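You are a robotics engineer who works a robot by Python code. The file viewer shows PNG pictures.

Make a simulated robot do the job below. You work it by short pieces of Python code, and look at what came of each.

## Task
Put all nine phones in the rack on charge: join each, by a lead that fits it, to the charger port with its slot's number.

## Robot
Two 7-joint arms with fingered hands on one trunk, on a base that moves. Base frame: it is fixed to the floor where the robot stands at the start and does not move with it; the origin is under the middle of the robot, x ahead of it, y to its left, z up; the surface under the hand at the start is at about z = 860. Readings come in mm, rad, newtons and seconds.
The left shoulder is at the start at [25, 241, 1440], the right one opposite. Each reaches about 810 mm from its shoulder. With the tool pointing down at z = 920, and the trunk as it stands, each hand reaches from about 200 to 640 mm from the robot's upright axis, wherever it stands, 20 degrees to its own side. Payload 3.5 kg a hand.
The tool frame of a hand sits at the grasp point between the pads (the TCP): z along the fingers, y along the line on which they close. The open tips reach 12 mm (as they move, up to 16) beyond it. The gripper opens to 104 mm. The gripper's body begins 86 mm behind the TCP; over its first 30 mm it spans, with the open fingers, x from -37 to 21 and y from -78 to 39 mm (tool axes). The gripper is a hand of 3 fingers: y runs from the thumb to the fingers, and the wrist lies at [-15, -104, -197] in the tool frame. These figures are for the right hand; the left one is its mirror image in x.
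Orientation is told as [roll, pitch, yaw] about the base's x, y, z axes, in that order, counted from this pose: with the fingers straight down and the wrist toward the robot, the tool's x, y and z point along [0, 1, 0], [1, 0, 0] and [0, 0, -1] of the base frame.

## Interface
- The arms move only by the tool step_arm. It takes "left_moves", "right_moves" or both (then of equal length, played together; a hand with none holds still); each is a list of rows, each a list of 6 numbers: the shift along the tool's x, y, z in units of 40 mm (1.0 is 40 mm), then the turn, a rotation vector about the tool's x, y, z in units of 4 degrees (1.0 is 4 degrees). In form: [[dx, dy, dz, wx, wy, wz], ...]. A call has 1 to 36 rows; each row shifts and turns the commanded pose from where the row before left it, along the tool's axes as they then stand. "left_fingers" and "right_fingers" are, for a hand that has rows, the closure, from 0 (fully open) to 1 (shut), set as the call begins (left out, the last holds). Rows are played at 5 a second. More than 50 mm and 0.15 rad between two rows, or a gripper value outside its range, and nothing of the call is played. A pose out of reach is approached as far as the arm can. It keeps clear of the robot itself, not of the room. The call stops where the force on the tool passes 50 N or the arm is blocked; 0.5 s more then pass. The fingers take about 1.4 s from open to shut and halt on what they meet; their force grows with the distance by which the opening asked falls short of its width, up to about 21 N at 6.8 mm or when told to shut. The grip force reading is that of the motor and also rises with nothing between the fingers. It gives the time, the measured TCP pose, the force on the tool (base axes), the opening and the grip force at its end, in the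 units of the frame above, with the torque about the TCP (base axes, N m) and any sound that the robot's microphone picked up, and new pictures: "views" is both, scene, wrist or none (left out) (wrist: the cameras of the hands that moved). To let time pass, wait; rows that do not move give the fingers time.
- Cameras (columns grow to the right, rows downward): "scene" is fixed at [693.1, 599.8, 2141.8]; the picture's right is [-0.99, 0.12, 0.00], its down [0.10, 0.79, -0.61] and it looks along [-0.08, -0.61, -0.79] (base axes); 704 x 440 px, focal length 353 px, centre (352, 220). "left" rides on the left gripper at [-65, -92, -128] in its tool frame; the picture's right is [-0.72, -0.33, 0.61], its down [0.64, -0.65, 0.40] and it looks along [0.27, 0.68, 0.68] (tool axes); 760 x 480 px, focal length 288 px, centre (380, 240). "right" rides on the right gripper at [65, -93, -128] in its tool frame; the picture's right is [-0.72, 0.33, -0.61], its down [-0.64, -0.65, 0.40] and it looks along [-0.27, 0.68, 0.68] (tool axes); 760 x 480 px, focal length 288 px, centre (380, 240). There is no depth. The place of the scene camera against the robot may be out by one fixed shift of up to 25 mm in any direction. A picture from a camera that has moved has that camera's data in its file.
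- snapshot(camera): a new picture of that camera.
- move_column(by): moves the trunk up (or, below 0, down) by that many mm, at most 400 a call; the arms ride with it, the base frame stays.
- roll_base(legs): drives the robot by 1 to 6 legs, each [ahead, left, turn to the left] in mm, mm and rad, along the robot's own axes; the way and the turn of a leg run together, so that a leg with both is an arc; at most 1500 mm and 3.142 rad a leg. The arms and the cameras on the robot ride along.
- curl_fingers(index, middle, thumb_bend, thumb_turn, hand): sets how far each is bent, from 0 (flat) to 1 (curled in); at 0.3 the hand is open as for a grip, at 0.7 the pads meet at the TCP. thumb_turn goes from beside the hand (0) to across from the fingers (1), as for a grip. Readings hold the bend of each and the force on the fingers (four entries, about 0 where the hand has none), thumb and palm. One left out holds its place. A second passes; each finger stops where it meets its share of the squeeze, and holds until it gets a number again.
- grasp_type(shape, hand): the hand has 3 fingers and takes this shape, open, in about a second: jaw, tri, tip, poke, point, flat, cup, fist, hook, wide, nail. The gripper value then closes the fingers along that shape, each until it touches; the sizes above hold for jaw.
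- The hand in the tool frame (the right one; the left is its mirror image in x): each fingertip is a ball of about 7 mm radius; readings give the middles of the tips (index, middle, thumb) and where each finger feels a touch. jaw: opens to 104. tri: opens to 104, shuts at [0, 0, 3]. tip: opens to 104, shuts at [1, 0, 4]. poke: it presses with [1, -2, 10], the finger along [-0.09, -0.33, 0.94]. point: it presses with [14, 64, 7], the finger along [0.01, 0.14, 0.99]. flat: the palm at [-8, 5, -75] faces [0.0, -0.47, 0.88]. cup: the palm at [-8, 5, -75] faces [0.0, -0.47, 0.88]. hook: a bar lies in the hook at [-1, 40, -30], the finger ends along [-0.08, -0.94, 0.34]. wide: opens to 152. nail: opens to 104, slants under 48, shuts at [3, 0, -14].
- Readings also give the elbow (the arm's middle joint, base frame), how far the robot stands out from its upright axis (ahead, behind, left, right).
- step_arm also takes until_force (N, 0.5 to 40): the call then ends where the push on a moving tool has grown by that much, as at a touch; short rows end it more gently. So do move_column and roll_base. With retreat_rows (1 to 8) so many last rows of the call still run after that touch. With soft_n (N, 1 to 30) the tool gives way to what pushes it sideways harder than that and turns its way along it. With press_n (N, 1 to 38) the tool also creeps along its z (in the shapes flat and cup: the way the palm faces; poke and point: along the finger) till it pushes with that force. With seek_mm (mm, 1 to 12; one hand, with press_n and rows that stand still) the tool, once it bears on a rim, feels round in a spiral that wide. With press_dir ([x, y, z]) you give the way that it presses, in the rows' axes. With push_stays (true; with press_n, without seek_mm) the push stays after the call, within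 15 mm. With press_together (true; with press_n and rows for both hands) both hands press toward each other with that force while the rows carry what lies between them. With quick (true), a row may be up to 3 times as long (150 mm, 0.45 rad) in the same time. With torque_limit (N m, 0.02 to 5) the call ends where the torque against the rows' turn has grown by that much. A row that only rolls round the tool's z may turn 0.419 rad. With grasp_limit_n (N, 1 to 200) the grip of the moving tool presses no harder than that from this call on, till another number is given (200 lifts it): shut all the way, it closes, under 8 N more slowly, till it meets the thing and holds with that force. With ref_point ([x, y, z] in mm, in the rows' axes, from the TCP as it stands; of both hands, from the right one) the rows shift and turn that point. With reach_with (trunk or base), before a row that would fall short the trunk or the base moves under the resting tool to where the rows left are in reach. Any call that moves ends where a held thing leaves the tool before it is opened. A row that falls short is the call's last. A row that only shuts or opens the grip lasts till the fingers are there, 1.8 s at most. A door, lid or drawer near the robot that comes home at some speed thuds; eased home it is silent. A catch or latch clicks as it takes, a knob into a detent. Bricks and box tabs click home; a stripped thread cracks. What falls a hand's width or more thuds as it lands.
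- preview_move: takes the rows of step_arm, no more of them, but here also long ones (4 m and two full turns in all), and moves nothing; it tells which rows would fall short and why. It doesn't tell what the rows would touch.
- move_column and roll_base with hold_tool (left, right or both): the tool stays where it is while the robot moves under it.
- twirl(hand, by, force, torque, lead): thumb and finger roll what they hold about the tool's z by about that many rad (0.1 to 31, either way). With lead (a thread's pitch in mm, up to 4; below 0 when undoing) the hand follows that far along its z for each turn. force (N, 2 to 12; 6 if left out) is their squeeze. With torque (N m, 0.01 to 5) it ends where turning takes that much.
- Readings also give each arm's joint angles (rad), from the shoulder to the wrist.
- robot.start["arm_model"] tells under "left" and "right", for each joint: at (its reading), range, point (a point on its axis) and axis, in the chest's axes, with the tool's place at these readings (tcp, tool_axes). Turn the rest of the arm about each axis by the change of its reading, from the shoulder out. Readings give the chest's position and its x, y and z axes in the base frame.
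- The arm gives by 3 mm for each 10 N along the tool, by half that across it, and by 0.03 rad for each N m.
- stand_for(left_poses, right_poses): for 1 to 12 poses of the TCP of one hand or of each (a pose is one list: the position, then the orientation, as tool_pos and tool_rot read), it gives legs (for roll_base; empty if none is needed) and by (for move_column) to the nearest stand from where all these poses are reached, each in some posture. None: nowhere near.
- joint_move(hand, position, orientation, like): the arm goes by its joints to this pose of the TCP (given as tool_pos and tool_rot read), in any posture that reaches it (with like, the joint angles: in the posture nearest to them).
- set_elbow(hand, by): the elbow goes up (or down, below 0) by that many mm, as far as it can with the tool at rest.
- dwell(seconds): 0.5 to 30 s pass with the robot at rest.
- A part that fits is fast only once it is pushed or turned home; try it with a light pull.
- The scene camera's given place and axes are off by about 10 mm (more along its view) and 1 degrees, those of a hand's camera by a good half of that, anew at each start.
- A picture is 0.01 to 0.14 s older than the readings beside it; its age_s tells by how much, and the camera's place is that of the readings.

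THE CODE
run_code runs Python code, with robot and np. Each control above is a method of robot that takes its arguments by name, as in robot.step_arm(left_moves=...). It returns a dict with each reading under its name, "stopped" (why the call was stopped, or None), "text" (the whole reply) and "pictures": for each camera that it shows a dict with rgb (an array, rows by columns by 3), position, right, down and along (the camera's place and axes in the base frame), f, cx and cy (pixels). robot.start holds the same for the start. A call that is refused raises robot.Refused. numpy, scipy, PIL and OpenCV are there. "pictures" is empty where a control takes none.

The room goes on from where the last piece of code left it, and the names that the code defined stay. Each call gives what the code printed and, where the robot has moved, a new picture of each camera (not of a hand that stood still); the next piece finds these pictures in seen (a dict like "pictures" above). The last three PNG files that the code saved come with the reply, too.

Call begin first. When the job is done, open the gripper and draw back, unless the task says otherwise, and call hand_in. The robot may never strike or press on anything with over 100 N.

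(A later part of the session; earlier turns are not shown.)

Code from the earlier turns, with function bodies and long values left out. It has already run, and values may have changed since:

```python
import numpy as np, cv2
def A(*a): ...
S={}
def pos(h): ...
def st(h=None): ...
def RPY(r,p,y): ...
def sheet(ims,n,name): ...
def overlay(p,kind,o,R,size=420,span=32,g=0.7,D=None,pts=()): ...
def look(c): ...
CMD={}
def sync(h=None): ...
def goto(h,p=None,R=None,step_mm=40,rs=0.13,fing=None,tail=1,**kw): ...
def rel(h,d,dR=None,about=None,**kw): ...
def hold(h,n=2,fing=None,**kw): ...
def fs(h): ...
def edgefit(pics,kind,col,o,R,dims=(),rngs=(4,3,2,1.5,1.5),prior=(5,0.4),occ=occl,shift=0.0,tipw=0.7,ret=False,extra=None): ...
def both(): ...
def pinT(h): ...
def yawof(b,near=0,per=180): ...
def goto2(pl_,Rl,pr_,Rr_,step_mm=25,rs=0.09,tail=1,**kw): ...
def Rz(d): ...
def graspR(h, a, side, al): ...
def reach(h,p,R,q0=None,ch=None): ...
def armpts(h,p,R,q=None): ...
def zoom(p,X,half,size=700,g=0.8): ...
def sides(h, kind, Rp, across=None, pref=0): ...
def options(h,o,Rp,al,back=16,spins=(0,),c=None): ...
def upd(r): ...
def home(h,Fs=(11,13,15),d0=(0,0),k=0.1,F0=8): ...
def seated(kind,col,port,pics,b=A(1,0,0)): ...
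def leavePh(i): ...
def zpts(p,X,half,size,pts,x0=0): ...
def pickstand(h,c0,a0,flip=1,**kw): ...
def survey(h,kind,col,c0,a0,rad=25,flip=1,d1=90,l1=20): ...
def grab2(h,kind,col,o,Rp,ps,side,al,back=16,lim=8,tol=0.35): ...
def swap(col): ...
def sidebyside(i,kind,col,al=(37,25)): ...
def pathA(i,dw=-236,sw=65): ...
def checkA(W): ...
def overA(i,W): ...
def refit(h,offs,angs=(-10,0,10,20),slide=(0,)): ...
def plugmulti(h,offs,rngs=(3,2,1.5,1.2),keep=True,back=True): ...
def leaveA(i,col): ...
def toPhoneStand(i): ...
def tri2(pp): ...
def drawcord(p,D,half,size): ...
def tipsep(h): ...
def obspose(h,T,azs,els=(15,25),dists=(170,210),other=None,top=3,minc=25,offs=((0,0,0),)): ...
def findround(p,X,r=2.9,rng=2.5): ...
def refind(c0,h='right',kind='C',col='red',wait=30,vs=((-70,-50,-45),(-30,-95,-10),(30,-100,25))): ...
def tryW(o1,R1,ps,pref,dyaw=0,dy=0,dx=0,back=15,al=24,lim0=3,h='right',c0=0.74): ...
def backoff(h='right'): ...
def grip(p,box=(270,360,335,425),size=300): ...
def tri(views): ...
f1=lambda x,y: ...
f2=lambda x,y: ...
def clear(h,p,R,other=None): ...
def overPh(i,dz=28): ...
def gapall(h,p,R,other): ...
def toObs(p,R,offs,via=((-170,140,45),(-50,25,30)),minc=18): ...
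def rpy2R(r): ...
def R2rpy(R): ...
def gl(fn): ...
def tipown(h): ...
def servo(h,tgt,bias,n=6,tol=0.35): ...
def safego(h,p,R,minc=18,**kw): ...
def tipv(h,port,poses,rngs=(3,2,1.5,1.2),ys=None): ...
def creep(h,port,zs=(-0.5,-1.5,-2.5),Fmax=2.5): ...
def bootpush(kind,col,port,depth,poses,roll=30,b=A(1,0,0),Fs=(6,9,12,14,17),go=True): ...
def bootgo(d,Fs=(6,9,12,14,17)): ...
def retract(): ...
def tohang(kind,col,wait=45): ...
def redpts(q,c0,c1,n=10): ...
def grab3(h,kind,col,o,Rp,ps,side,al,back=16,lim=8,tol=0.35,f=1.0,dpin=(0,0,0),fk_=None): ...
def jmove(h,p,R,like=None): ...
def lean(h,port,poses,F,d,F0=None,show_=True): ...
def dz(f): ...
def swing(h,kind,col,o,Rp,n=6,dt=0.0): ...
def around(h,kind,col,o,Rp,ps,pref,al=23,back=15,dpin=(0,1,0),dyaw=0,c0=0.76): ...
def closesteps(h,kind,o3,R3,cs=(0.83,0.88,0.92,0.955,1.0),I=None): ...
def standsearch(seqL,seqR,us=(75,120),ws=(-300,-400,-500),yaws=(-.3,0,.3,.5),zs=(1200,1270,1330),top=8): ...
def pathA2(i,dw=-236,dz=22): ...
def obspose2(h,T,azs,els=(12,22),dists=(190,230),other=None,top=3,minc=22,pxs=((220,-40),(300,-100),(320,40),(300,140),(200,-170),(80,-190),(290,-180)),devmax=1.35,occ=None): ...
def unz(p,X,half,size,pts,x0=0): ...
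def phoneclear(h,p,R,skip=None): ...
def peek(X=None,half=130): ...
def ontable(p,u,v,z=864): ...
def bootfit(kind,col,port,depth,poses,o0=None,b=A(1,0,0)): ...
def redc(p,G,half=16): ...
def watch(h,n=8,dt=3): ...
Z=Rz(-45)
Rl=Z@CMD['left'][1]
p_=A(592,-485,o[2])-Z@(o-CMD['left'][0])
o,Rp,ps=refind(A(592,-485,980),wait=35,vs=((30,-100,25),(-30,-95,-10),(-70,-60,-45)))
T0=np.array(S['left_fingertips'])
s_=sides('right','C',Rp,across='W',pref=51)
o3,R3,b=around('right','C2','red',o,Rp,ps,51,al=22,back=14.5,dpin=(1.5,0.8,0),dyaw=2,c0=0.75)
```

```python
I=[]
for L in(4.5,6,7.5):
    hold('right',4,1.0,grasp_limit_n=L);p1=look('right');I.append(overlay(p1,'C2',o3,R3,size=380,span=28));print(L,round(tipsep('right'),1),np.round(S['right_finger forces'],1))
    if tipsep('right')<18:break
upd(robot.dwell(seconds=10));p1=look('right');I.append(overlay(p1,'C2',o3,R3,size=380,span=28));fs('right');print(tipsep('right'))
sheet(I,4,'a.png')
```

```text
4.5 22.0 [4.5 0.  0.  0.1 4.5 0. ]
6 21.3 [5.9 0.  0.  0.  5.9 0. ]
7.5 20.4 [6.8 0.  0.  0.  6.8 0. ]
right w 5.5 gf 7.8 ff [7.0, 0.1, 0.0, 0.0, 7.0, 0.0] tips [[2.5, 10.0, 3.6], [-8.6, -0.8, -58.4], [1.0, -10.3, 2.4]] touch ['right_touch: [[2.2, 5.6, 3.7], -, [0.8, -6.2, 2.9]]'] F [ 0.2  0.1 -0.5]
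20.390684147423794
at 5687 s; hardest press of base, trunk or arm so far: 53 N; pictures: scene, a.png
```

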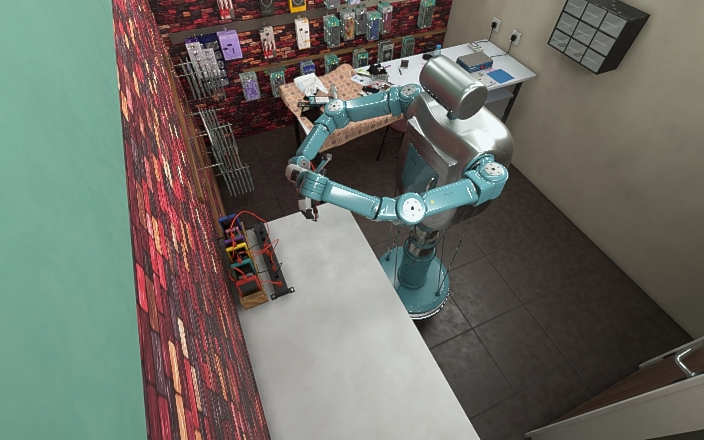

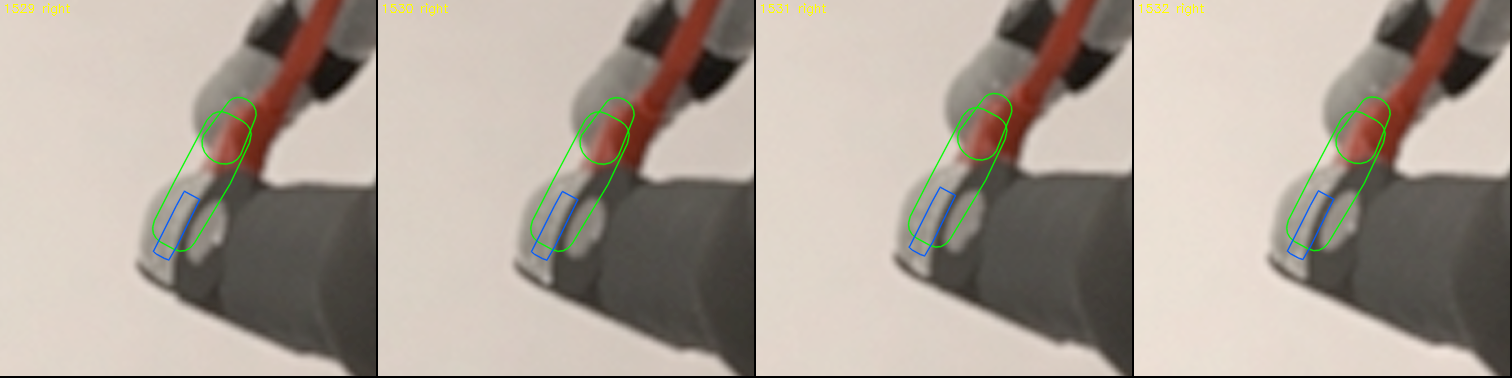

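```python
backoff('right');upd(robot.dwell(seconds=25))
o,Rp,ps=refind(A(592,-485,979),wait=35,vs=((30,-100,25),(-30,-95,-10),(-70,-60,-45)))
swing('right','C2','red',o,Rp);T0=np.array(S['left_fingertips'])
s_=sides('right','C',Rp,across='W',pref=40);yw=yawof(graspR('right',Rp[:,0],s_,22)[:,1],0,360)
goto('right',o-15*Rp[:,0]-s_*95+A(-25,0,10),RPY(24,0,yw*0.6),step_mm=20,tail=0)
o3,R3,b=around('right','C2','red',o,Rp,ps,yw,al=22,back=14.5,dpin=(2.1,1.0,0),dyaw=3,c0=0.75)
print(np.array(S['left_fingertips'])-T0)
sheet([overlay(b,'C2',o3,R3,size=600,span=28)],1,'a.png')
```

```text
hanging [ 594.47 -483.09  977.39] a [ 0.03  0.02 -1.  ] yaw -126 {'n': 272, 'med': 0.15, 'good': 233, 'sh': [[-0.2, -0.1], [0.1, -0.0], [0.1, 0.0]]}
swing px [0.21 0.21]
grasp yaw 54
grasp yaw 54
[ 594.59 -482.98  977.21] [ 0.02  0.02 -1.  ] {'n': 368, 'med': 0.16, 'good': 304, 'sh': [[-0.4, -0.1], [0.1, -0.0], [0.3, -0.0], [0.1, -0.0], [-0.0, 0.0]]}
grasp yaw 55
off [-0.28 -0.11 -0.06] moved [ 0.3  0.2 -0.2] {'n': 44, 'med': 0.21, 'good': 27}
[[ 0.   0.   0. ]
 [ 0.   0.   0. ]
 [-0.2  0.3 -1.4]]
at 5773 s; hardest press of base, trunk or arm so far: 53 N; pictures: scene, right, a.png
```

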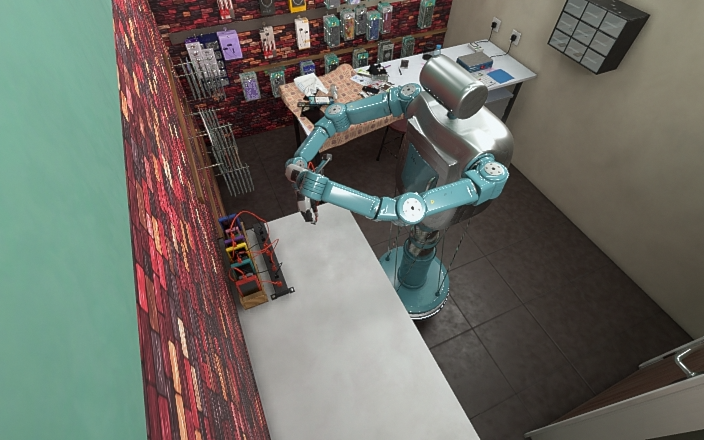

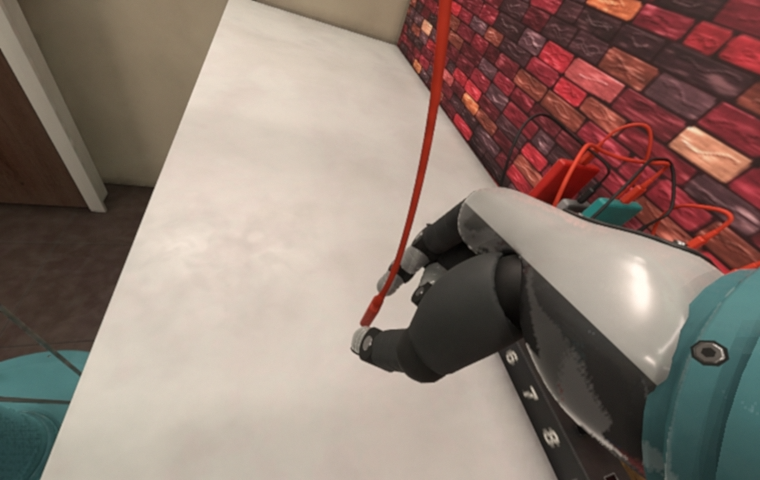

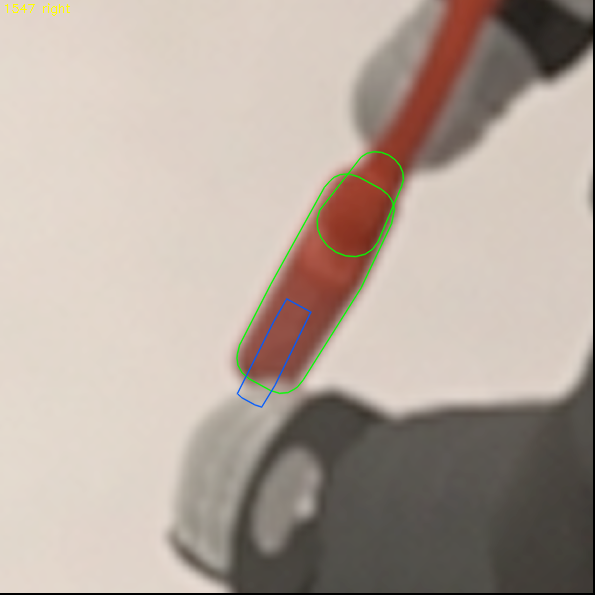

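```python
s_=sides('right','C',R3,across='W',pref=55)
for k in range(3):
    b=look('right');o4,R4,i2=edgefit([b],'C2','red',o3,R3,prior=(0.6,0.02),rngs=(3,2,1.5));x=b['vt'][1].T@(o4-14.5*R4[:,0]-b['vt'][0])-pinT('right');sx=x@(b['vt'][1].T@s_);print(x,'side',round(sx,2),i2)
    if abs(sx-2.0)<0.2:break
    rel('right',s_*(sx-2.0),tail=4)
closesteps('right','C2',o4,R4,cs=(1.0,),I=[overlay(b,'C2',o4,R4,size=380,span=28)]);fs('right')
```

```text
grasp yaw 54
[1.71 1.09 0.14] side 1.7 {'n': 45, 'med': 0.19, 'good': 37}
[2.72 0.61 0.33] side 2.68 {'n': 46, 'med': 0.25, 'good': 35}
[1.77 1.04 0.05] side 1.72 {'n': 45, 'med': 0.15, 'good': 33}
1.0 sep 22.9 [3.  0.  0.  0.1 2.9 0. ] [[1.2, 11.1, 4.2], [0.2, -11.7, 2.8]]
right w 5.6 gf 3.1 ff [3.0, 0.0, 0.0, 0.1, 2.9, 0.0] tips [[1.2, 11.1, 4.2], [-8.0, -3.5, -52.1], [0.2, -11.7, 2.8]] touch ['right_touch: [[-0.4, 7.1, 4.0], -, [-0.5, -4.7, 2.7]]'] F [-0.2 -0.1 -0.8]
at 5778 s; hardest press of base, trunk or arm so far: 53 N; pictures: scene, right, a.png
```

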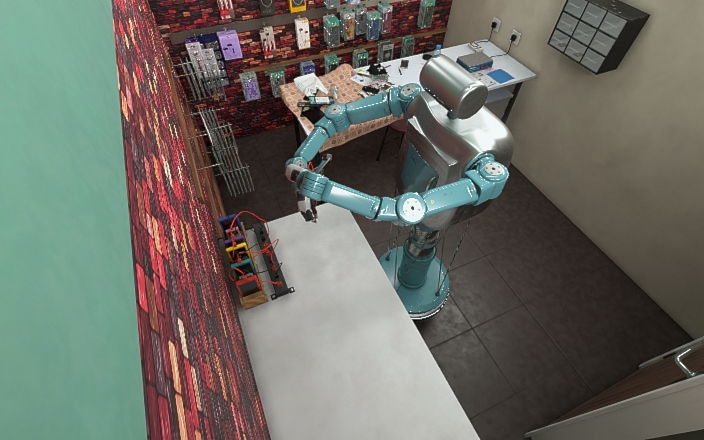

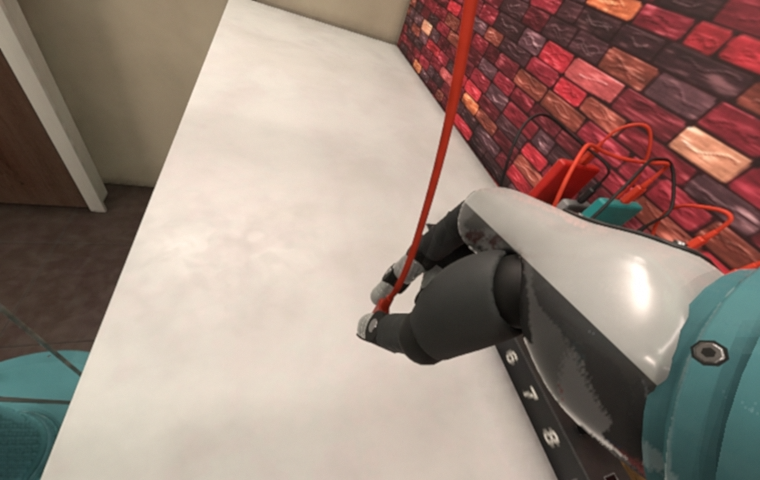

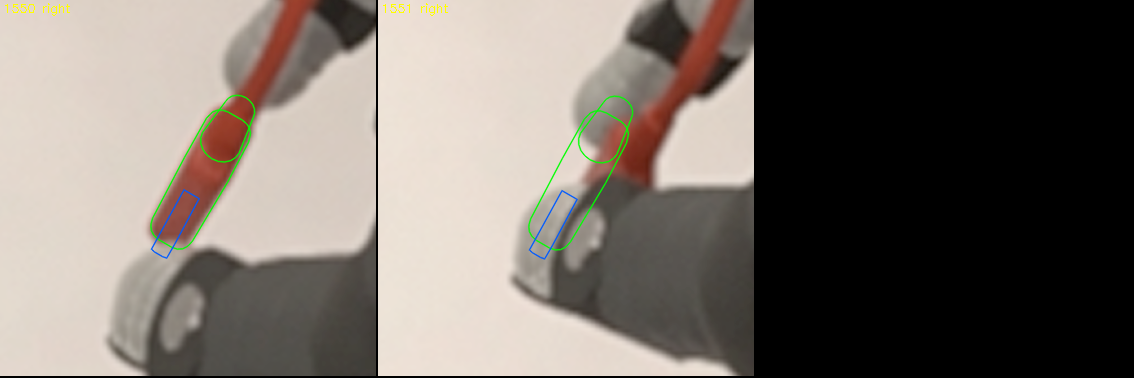

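```python
def lineup(dx,dy,dyaw,c=A(593,-484,978),pref=45,back=14.5,wait=35):
    global o,Rp,ps,o4,R4,b
    o,Rp,ps=refind(c,wait=wait,vs=((30,-100,25),(-30,-95,-10),(-70,-60,-45)))
    T0=np.array(S['left_fingertips'])
    s_=sides('right','C',Rp,across='W',pref=pref);yw=yawof(graspR('right',Rp[:,0],s_,22)[:,1],0,360)
    if not -50<yw<85:print('bad yaw');return False
    goto('right',o-15*Rp[:,0]-s_*95+A(-25,0,10),RPY(24,0,yw*0.6),step_mm=20,tail=0)
    o3,R3,b=around('right','C2','red',o,Rp,ps,yw,al=22,back=back,dpin=(dx,dy,0),dyaw=dyaw,c0=0.75)
    s_=sides('right','C',R3,across='W',pref=yw);want=A(dx,dy,0)
    for k in range(7):
        b=look('right');o4,R4,i2=edgefit([b],'C2','red',o3,R3,prior=(0.6,0.02),rngs=(3,2,1.5));Rt=b['vt'][1];x=Rt.T@(o4-back*R4[:,0]-b['vt'][0])-pinT('right')-want;sx=x@(Rt.T@s_);print('  err',x.round(2),'side',round(sx,2),i2['good'])
        if (abs(sx)<0.25 and abs(x[1])<0.6) or k==6:break
        rel('right',0.6*(Rt@x),tail=4)
    print('left moved',np.abs(np.array(S['left_fingertips'])-T0).max())
    sheet([overlay(b,'C2',o4,R4,size=600,span=28)],1,'a.png');return True
backoff('right');upd(robot.dwell(seconds=25))
lineup(2.5,2.2,4)
```

```text
hanging [ 596.03 -484.48  977.07] a [ 0.04  0.01 -1.  ] yaw -131 {'n': 281, 'med': 0.19, 'good': 231, 'sh': [[-0.1, -0.2], [-0.1, 0.1], [0.4, 0.0]]}
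grasp yaw 49
grasp yaw 49
[ 596.17 -484.43  976.87] [ 0.03  0.01 -1.  ] {'n': 387, 'med': 0.21, 'good': 302, 'sh': [[-0.3, -0.3], [-0.2, 0.1], [0.4, -0.0], [0.1, 0.2], [0.1, 0.1]]}
grasp yaw 49
off [-0.13 -0.34 -0.59] moved [ 0.2  0.2 -0.1] {'n': 48, 'med': 0.28, 'good': 29}
grasp yaw 50
  err [-0.29 -0.11 -0.23] side -0.36 34
  err [-0.18 -0.19 -0.38] side -0.32 39
  err [ 0.58 -0.3   0.02] side 0.52 31
  err [-0.38  0.68 -0.21] side -0.39 42
  err [-0.43  0.7  -0.1 ] side -0.39 40
  err [ 0.19 -0.48  0.32] side 0.27 37
  err [ 0.96  0.37 -1.04] side 0.52 36
left moved 0.5
at 5869 s; hardest press of base, trunk or arm so far: 53 N; pictures: scene, right, a.png
```

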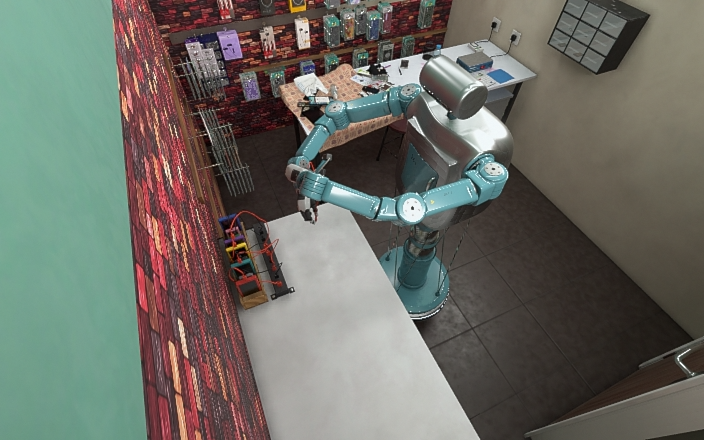

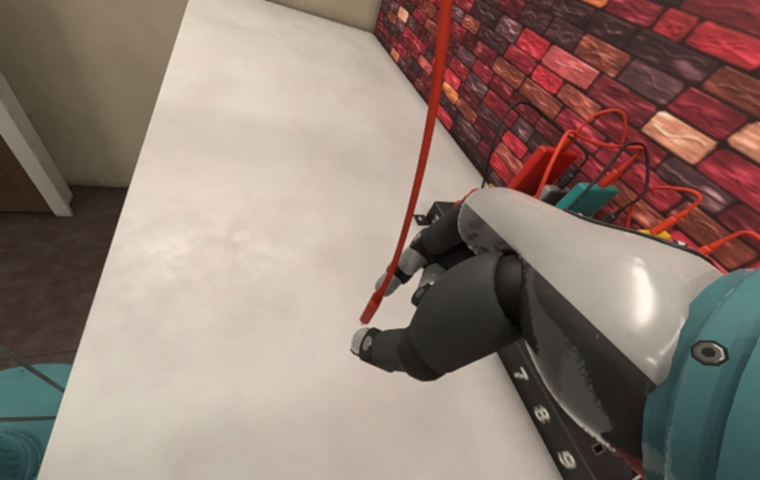

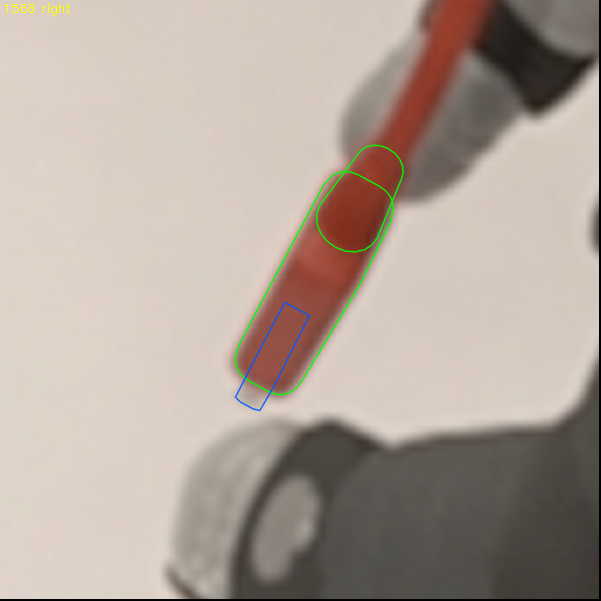

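```python
closesteps('right','C2',o4,R4,cs=(1.0,),I=[overlay(b,'C2',o4,R4,size=380,span=28)]);fs('right')
```

```text
STOP stopped in row 4 (right hand): the held thing left the tool; the commanded pose is now the measured one
1.0 sep 11.8 [0.  0.  0.  0.1 0.  0. ] [[0.7, 4.5, 5.1], [-0.6, -7.1, 3.2]]
right w 0.0 gf 3.0 ff [0.0, 0.0, 0.0, 0.1, 0.0, 0.0] tips [[0.7, 4.5, 5.1], [-9.0, -3.6, -46.8], [-0.6, -7.1, 3.2]] touch [] F [-0.3 -0.2  0.3]
at 5871 s; hardest press of base, trunk or arm so far: 53 N; pictures: scene, right, a.png
```

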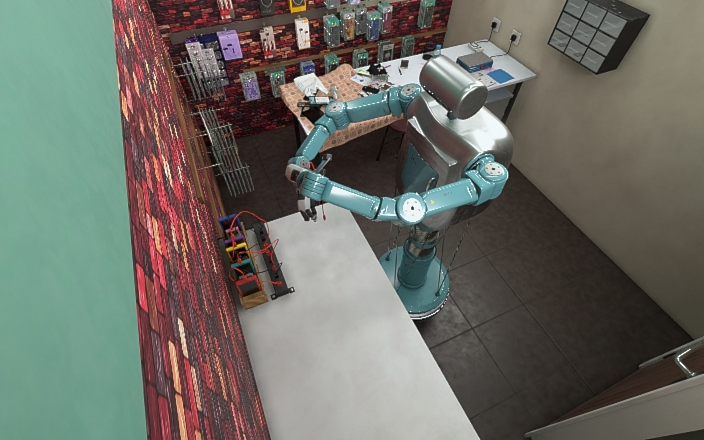

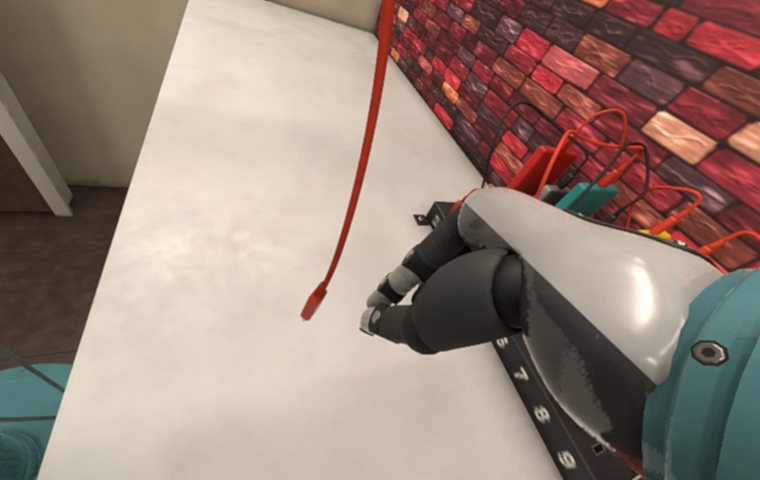

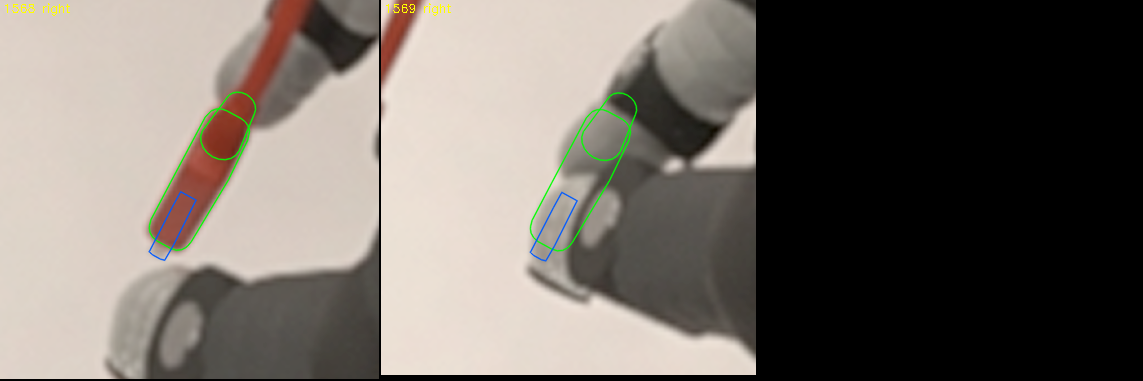

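```python
backoff('right');upd(robot.dwell(seconds=30));upd(robot.dwell(seconds=20))
lineup(2.0,1.8,3,wait=40);fs('left')
```

```text
hanging [ 586.86 -482.05  975.38] a [ 0.01  0.02 -1.  ] yaw -134 {'n': 278, 'med': 0.19, 'good': 241, 'sh': [[-0.1, -0.2], [0.0, -0.1], [0.3, 0.2]]}
grasp yaw 46
grasp yaw 46
[ 586.93 -481.99  975.26] [ 0.01  0.02 -1.  ] {'n': 361, 'med': 0.17, 'good': 304, 'sh': [[-0.2, -0.2], [0.0, -0.1], [0.4, 0.1], [0.2, -0.0], [-0.1, 0.1]]}
grasp yaw 46
off [ 0.11  0.59 -0.25] moved [ 0.1  0.2 -0.3] {'n': 47, 'med': 0.26, 'good': 36}
grasp yaw 46
  err [-0.    0.65 -0.04] side 0.02 46
  err [-0.01  0.65 -0.05] side 0.0 34
  err [-0.48 -0.45  0.18] side -0.4 31
  err [-0.46 -0.36  0.2 ] side -0.36 34
  err [ 0.02  0.57 -0.1 ] side 0.01 31
left moved 0.0
left w 2.8 gf 7.0 ff [6.4, 0.0, 0.0, 0.1, 6.5, 0.0] tips [[-5.4, 6.0, -13.6], [7.9, -1.8, -57.6], [-2.8, -12.0, -14.7]] touch ['left_touch: [[-4.3, 1.8, -14.0], -, [-3.2, -5.8, -14.2]]'] F [ 0.1  0.8 -0.1]
at 5990 s; hardest press of base, trunk or arm so far: 53 N; pictures: scene, right, a.png
```

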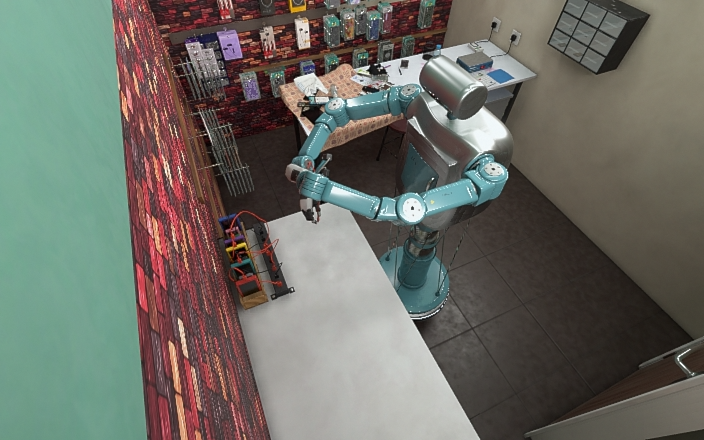

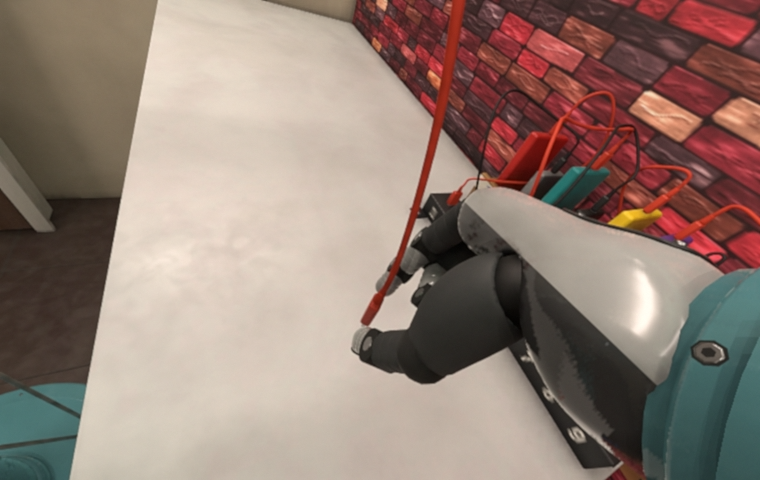

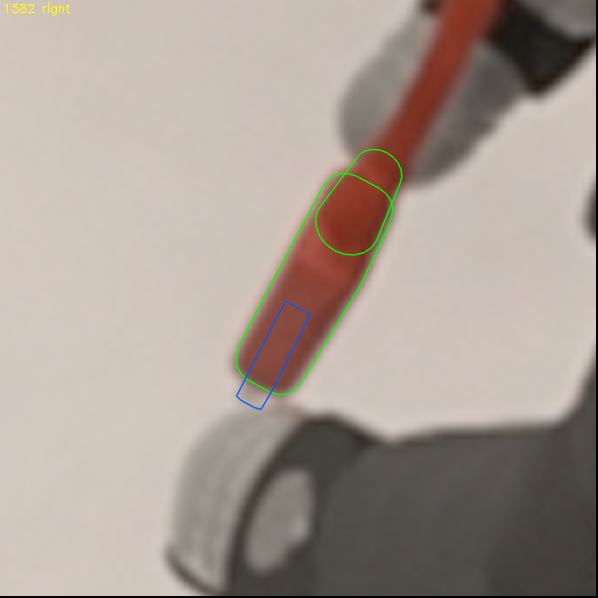

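```python
closesteps('right','C2',o4,R4,cs=(1.0,),I=[overlay(b,'C2',o4,R4,size=380,span=28)]);fs('right')
```

```text
1.0 sep 11.0 [0.  0.1 0.  0.  0.  0. ] [[2.0, 3.7, 4.4], [0.0, -7.0, 2.9]]
right w 0.0 gf 3.1 ff [0.0, 0.1, 0.0, 0.0, 0.0, 0.0] tips [[2.0, 3.7, 4.4], [-8.9, -4.7, -53.2], [0.0, -7.0, 2.9]] touch [] F [ 0.4  0.2 -0.6]
at 5992 s; hardest press of base, trunk or arm so far: 53 N; pictures: scene, right, a.png
```

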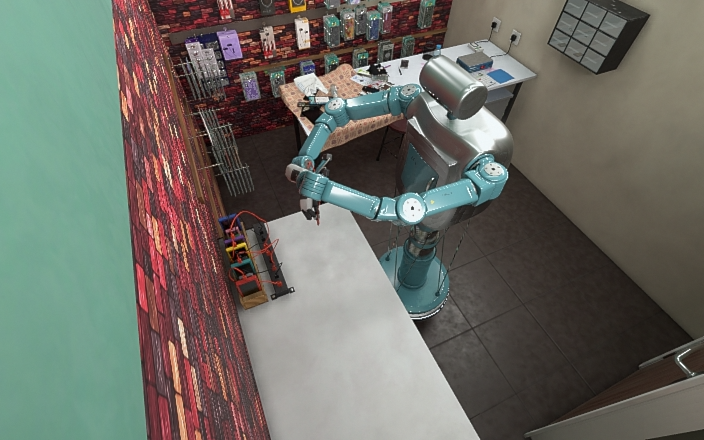

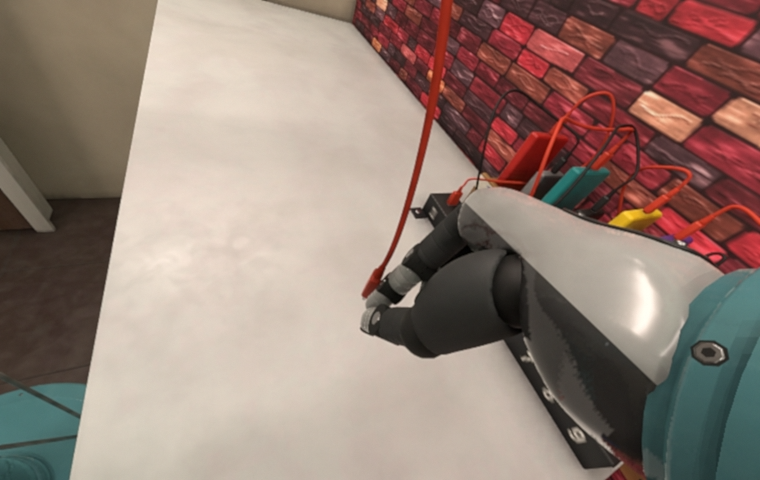

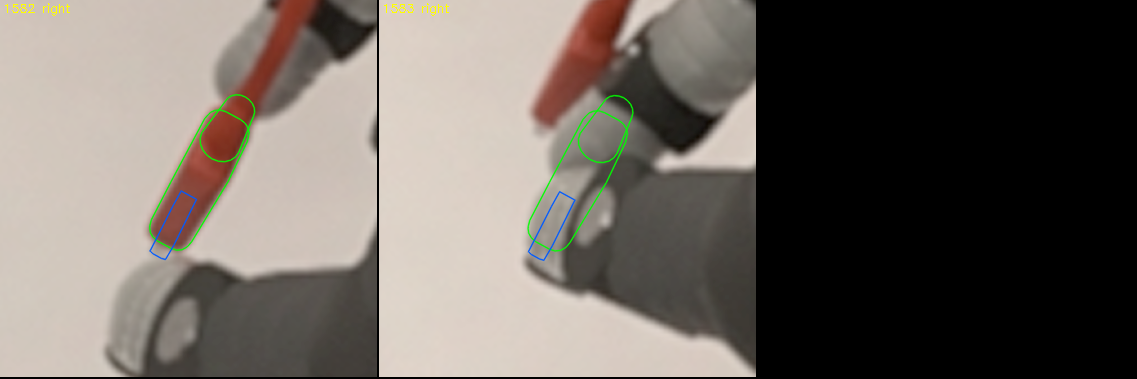

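```python
backoff('right');upd(robot.dwell(seconds=30));upd(robot.dwell(seconds=20))
lineup(1.6,1.3,8,c=A(590,-483,976),wait=40);fs('left')
```

```text
hanging [ 590.56 -481.37  977.42] a [ 0.02  0.03 -1.  ] yaw -130 {'n': 252, 'med': 0.16, 'good': 212, 'sh': [[-0.2, 0.0], [0.1, -0.1], [0.1, -0.0]]}
grasp yaw 50
grasp yaw 50
[ 590.74 -481.32  977.29] [ 0.02  0.03 -1.  ] {'n': 345, 'med': 0.18, 'good': 267, 'sh': [[-0.5, 0.1], [0.0, -0.0], [0.2, 0.0], [0.1, -0.0], [0.4, 0.1]]}
grasp yaw 50
off [-0.25 -0.54 -0.17] moved [ 0.5 -0.3 -0.3] {'n': 41, 'med': 0.39, 'good': 23}
grasp yaw 51
  err [-0.39 -0.52  0.14] side -0.37 24
  err [-1.29  0.79 -0.18] side -1.15 26
  err [-0.29 -0.23  0.35] side -0.16 24
left moved 0.0
left w 2.8 gf 7.6 ff [6.5, 0.0, 0.0, 0.0, 6.5, 0.0] tips [[-5.4, 6.0, -13.6], [7.9, -1.8, -57.6], [-2.8, -12.0, -14.7]] touch ['left_touch: [[-4.5, 1.9, -13.8], -, [-3.3, -5.9, -14.2]]'] F [ 0.4 -0.8  0.2]
at 6112 s; hardest press of base, trunk or arm so far: 53 N; pictures: scene, right, a.png
```

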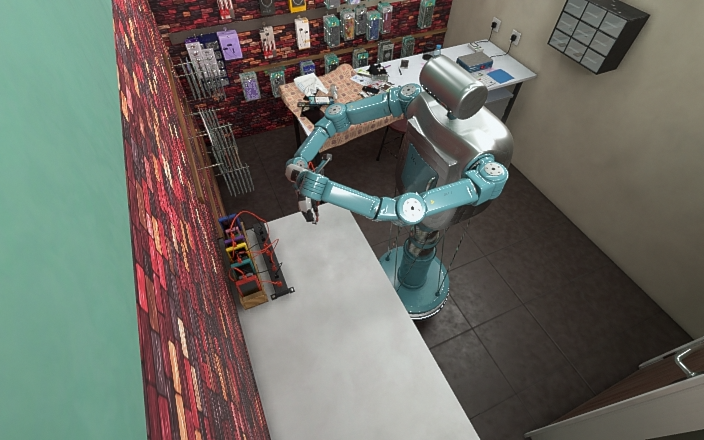

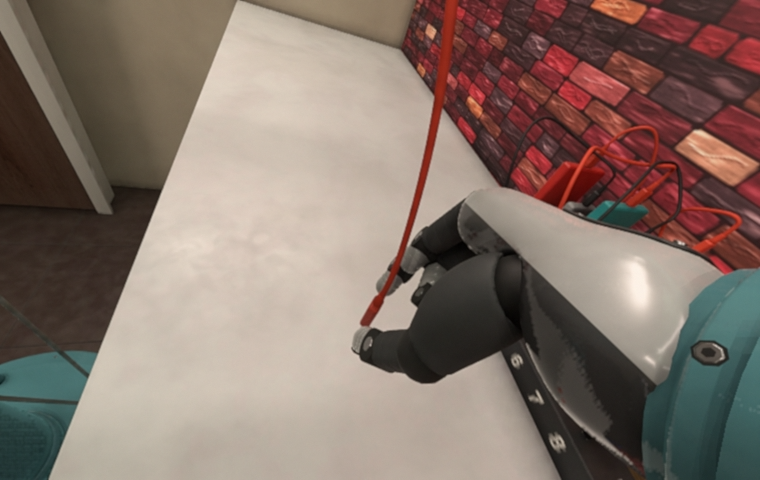

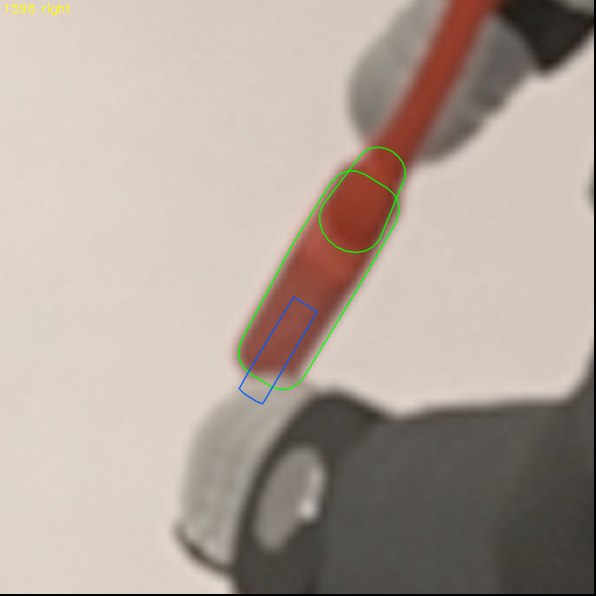

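```python
closesteps('right','C2',o4,R4,cs=(1.0,),I=[overlay(b,'C2',o4,R4,size=380,span=28)]);fs('right')
```

```text
1.0 sep 23.4 [3.3 0.  0.1 0.  3.6 0. ] [[0.9, 10.0, 4.0], [-0.6, -13.3, 2.3]]
right w 8.4 gf 3.2 ff [3.3, 0.0, 0.1, 0.0, 3.6, 0.0] tips [[0.9, 10.0, 4.0], [-9.1, -2.3, -51.7], [-0.6, -13.3, 2.3]] touch ['right_touch: [[1.1, 6.3, 3.2], -, [0.0, -6.9, 3.0]]'] F [-0.2  0.2 -0.5]
at 6114 s; hardest press of base, trunk or arm so far: 53 N; pictures: scene, right, a.png
```

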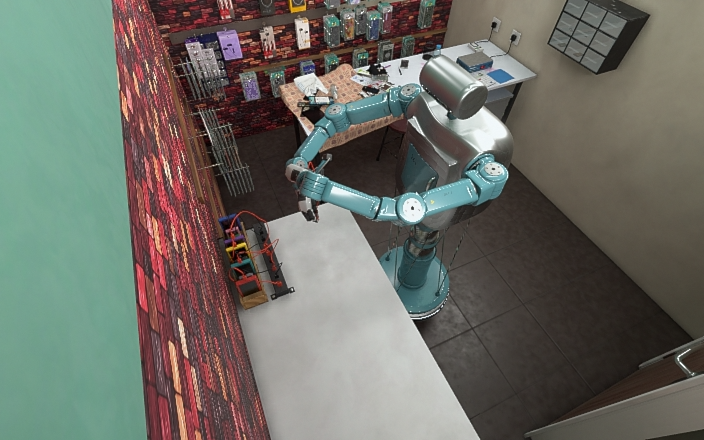

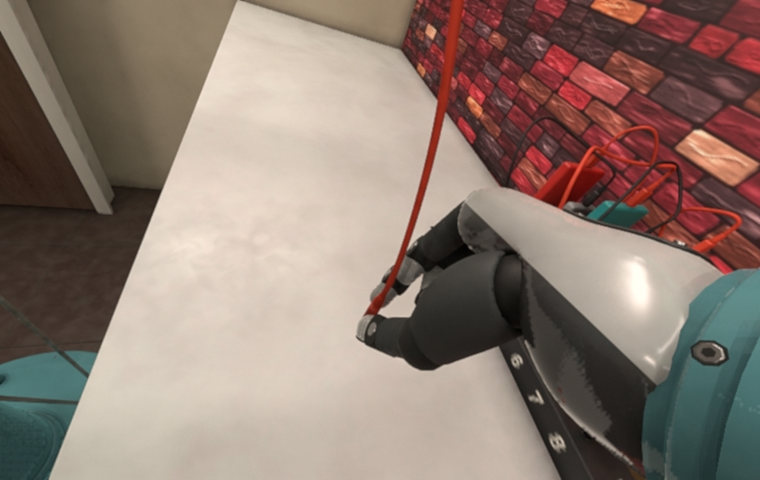

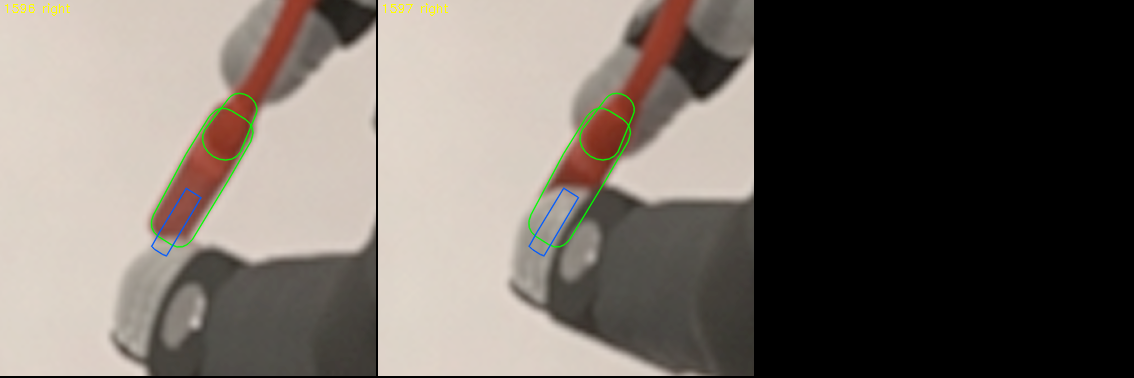

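```python
for L in(4.5,6,7.5):
    hold('right',4,1.0,grasp_limit_n=L);print(L,round(tipsep('right'),1))
hold('left',2,1.0,grasp_limit_n=9)
upd(robot.dwell(seconds=3));sync()
for pl_,Rl,pr_,Rr_ in(((615,-390,1260),RPY(-50,0,-35),(595,-510,1070),RPY(15,-5,45)),((610,-375,1130),RPY(-55,0,-20),(600,-520,1250),RPY(2,-10,25))):
    print(round(clear('right',A(*pr_),Rr_,armpts('left',A(*pl_),Rl))),reach('left',A(*pl_),Rl)['e'],reach('right',A(*pr_),Rr_)['e'])
    goto2(pl_,Rl,pr_,Rr_,step_mm=10,rs=0.05,tail=2);print(round(tipsep('right'),1))
    if tipsep('right')<19:break
fs('right');fs('left');st()
```

```text
4.5 23.4
6 22.0
7.5 22.9
128 0.0 0.0
22.9
157 0.0 0.0
22.9
right w 8.8 gf 3.5 ff [3.1, 0.0, 0.1, 0.1, 3.1, 0.0] tips [[0.9, 10.0, 4.0], [-8.8, -2.6, -55.4], [0.4, -12.8, 2.1]] touch ['right_touch: [[1.8, 5.8, 3.6], -, [-0.2, -5.1, 1.7]]'] F [-0.2  0.6  0.1]
left w 2.2 gf 9.6 ff [8.5, 0.1, 0.0, 0.0, 8.6, 0.0] tips [[-4.0, 5.9, -13.5], [7.9, -1.8, -57.6], [-2.8, -12.5, -15.1]] touch ['left_touch: [[-2.4, 2.0, -11.4], -, [-2.4, -6.1, -12.9]]'] F [ 0.2 -0.1 -0.1]
left p [ 609.27 -374.6  1130.9 ] rpy [-54.8  -0.1 -20.1] F [ 0.2 -0.1 -0.1] w 2.2 gf 9.6 q [ 1.04  0.54 -0.96  1.47  1.62 -0.81  0.52]
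right p [ 601.41 -520.41 1251.1 ] rpy [ 2.1 -9.9 24.9] F [-0.2  0.6  0.1] w 8.8 gf 3.5 q [ 1.92  0.81 -1.61  1.9   1.28 -1.03  0.81]
base [  74.02 -394.82    0.01] chest [  92.38 -395.11 1327.3 ] t 6127.0 stopped None
at 6127 s; hardest press of base, trunk or arm so far: 53 N; pictures: scene, right, left
```

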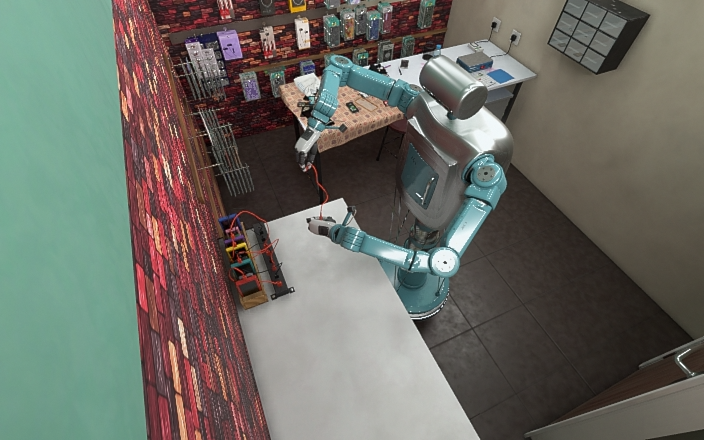

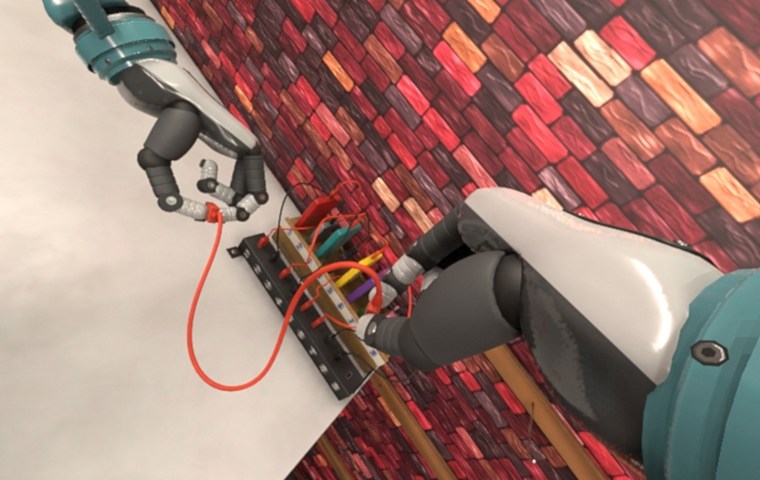

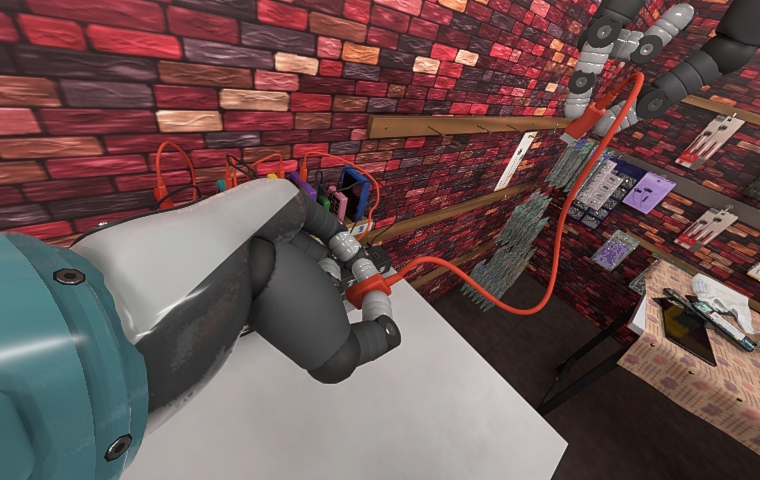

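```python
for L in(5,6.2,7.5):
    hold('right',5,1.0,grasp_limit_n=L);fs('right');print(L,round(tipsep('right'),1))
upd(robot.dwell(seconds=5));fs('right')
```

```text
right w 6.1 gf 3.0 ff [2.7, 0.0, 0.0, 0.0, 2.7, 0.0] tips [[0.1, 10.8, 3.4], [-7.9, -3.6, -54.4], [1.5, -13.1, 3.9]] touch ['right_touch: [[2.0, 6.4, 4.6], -, [0.3, -5.8, 2.8]]'] F [ 0.2 -0.7 -1.5]
5 23.9
right w 6.4 gf 3.0 ff [2.3, 0.0, 0.0, 0.0, 2.6, 0.0] tips [[0.6, 9.5, 3.9], [-7.9, -3.6, -54.4], [-0.1, -13.3, 3.1]] touch ['right_touch: [[1.1, 5.9, 6.0], -, [0.3, -6.9, 3.2]]'] F [-0.2  1.2 -0.6]
6.2 22.8
right w 4.4 gf 4.0 ff [3.3, 0.0, 0.0, 0.1, 3.2, 0.0] tips [[1.6, 10.3, 5.0], [-7.9, -3.6, -54.4], [-0.1, -13.3, 3.1]] touch ['right_touch: [[0.8, 6.0, 5.3], -, [0.3, -5.6, 3.1]]'] F [ 0.5 -1.  -0.5]
7.5 23.7
right w 6.9 gf 3.7 ff [3.0, 0.0, 0.0, 0.1, 2.9, 0.0] tips [[1.6, 10.3, 5.0], [-7.9, -3.6, -54.4], [1.3, -13.3, 2.2]] touch ['right_touch: [[2.6, 5.8, 4.7], -, [0.6, -7.2, 2.8]]'] F [-0.4 -0.1  0. ]
at 6135 s; hardest press of base, trunk or arm so far: 53 N; pictures: scene
```

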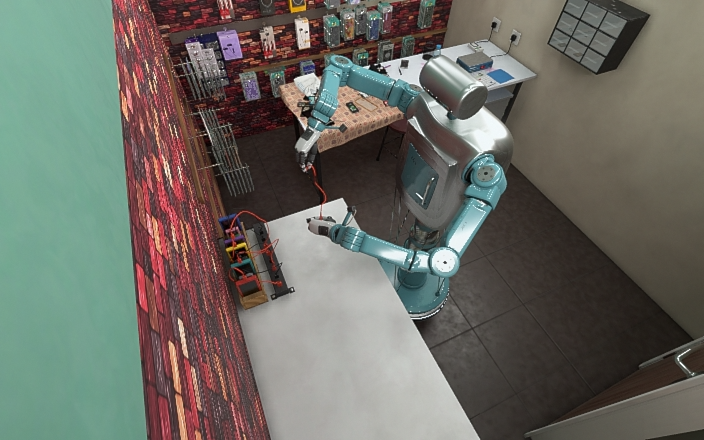

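```python
r=hold('right',5,1.0,grasp_limit_n=9);fs('right');print(r['text'][:1500] if 'text' in r else r.keys())
r=hold('right',5,0.995,grasp_limit_n=9);fs('right')
r=hold('right',5,1.0,grasp_limit_n=8.5);fs('right');print(round(tipsep('right'),1))
```

```text
right w 6.4 gf 3.9 ff [3.9, 0.0, 0.0, 0.0, 4.0, 0.1] tips [[1.2, 8.9, 3.5], [-7.7, -3.4, -54.7], [-0.5, -12.9, 3.1]] touch ['right_touch: [[1.1, 5.2, 3.6], -, [0.9, -7.7, 3.4]]'] F [-0.5  0.5 -0.8]
t: 6136.5
left_tool_pos: [690.2, -187.6, 1131.0]
left_tool_rot: [-0.956, -0.001, -0.065]
left_wrist_force: [1.0, -0.8, -0.2]
left_mean force: [-0.14, -0.19, -0.17]
left_torque: [0.02, 0.02, 0.03]
left_grip_width: 2.3
left_gripper_force: 9.1
left_shape: nail
left_bend: [0.76, 1.0, 0.5, 1.0]
left_finger forces: [7.7, 0.0, 0.0, 0.1, 7.6, 0.1]
left_fingertips: [[-4.0, 5.9, -13.5], [7.9, -1.8, -57.6], [-3.5, -11.4, -15.3]]
left_touch: [[-2.1, 2.1, -13.7], -, [-3.8, -5.4, -13.9]]
left_joint angles: [1.042, 0.536, -0.963, 1.466, 1.623, -0.812, 0.518]
left_elbow: [336.1, 79.7, 1189.8]
right_tool_pos: [723.8, -329.7, 1250.8]
right_tool_rot: [0.036, -0.172, 0.72]
right_wrist_force: [-0.6, 0.3, -0.8]
right_mean force: [-0.1, -0.04, -0.03]
right_torque: [-0.01, 0.04, -0.03]
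right_grip_width: 6.4
right_gripper_force: 3.9
right_shape: tip
right_bend: [0.67, 0.98, 0.66, 1.0]
right_finger forces: [3.9, 0.0, 0.0, 0.0, 4.0, 0.1]
right_fingertips: [[1.2, 8.9, 3.5], [-7.7, -3.4, -54.7], [-0.5, -12.9, 3.1]]
right_touch: [[1.1, 5.2, 3.6], -, [0.9, -7.7, 3.4]]
right_joint angles: [1.915, 0.812, -1.609, 1.901, 1.285, -1.028, 0.812]
right_elbow: [561.7, -702.6, 1390.2]
right joints allow a turn about the tool's z of: [2.967, -2.269]
trunk travel left (down, up): [-423.0, 331.0]
robot x, y, heading: [182.4, -357.9, 0.299]
stands out: [604.0, 240.0, 452.0, 503.0]
chest position: [200.1, -353.1, 1327.3]
chest axes: [[0.9542, 0.2948, -0.0507], [-0.2952, 0.9554, 0.0], [0.0484, 0.015, 0.9987]]
hardest pres
right w 6.4 gf 3.7 ff [3.9, 0.1, 0.1, 0.0, 4.0, 0.0] tips [[1.2, 8.9, 3.5], [-7.7, -3.4, -54.7], [-0.5, -12.9, 3.1]] touch ['right_touch: [[1.9, 4.7, 3.5], -, [0.3, -6.9, 3.2]]'] F [-1.5 -0.4  0.2]
right w 6.4 gf 3.7 ff [3.9, 0.0, 0.0, 0.0, 4.0, 0.0] tips [[1.2, 8.9, 3.5], [-7.7, -3.4, -54.7], [-0.5, -12.9, 3.1]] touch ['right_touch: [[1.9, 4.7, 4.3], -, [-0.6, -7.2, 3.1]]'] F [ 1.1  0.1 -0.4]
21.9
at 6139 s; hardest press of base, trunk or arm so far: 53 N; pictures: scene
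```

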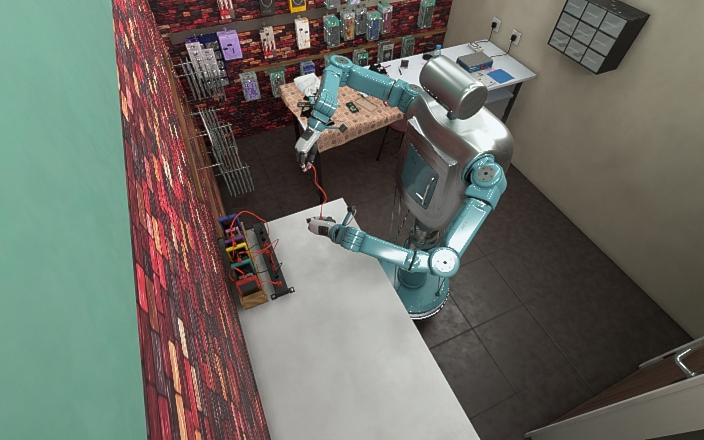

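```python
for L in(11,14):
    hold('right',5,1.0,grasp_limit_n=L);fs('right');print(L,round(tipsep('right'),1))
    if S['right_finger forces'][0]>6:break
a,b=both();X=pos('right');sheet([zoom(a,X,50,500),zoom(b,X,50,500)],2,'a.png')
```

```text
right w 7.0 gf 5.3 ff [4.6, 0.1, 0.0, 0.0, 4.6, 0.1] tips [[1.2, 8.9, 3.5], [-7.5, -2.7, -56.0], [0.1, -13.5, 3.3]] touch ['right_touch: [[1.4, 4.3, 4.4], -, [-0.6, -7.5, 3.3]]'] F [-0.9  0.5 -0.8]
11 22.4
right w 7.4 gf 6.3 ff [5.7, 0.0, 0.1, 0.0, 5.7, 0.0] tips [[1.2, 8.9, 3.5], [-7.4, -3.3, -58.2], [0.1, -13.5, 3.3]] touch ['right_touch: [[0.6, 5.3, 4.1], -, [-0.1, -6.9, 2.5]]'] F [-0.4 -0.1 -0.2]
14 22.4
at 6141 s; hardest press of base, trunk or arm so far: 53 N; pictures: scene, a.png
```

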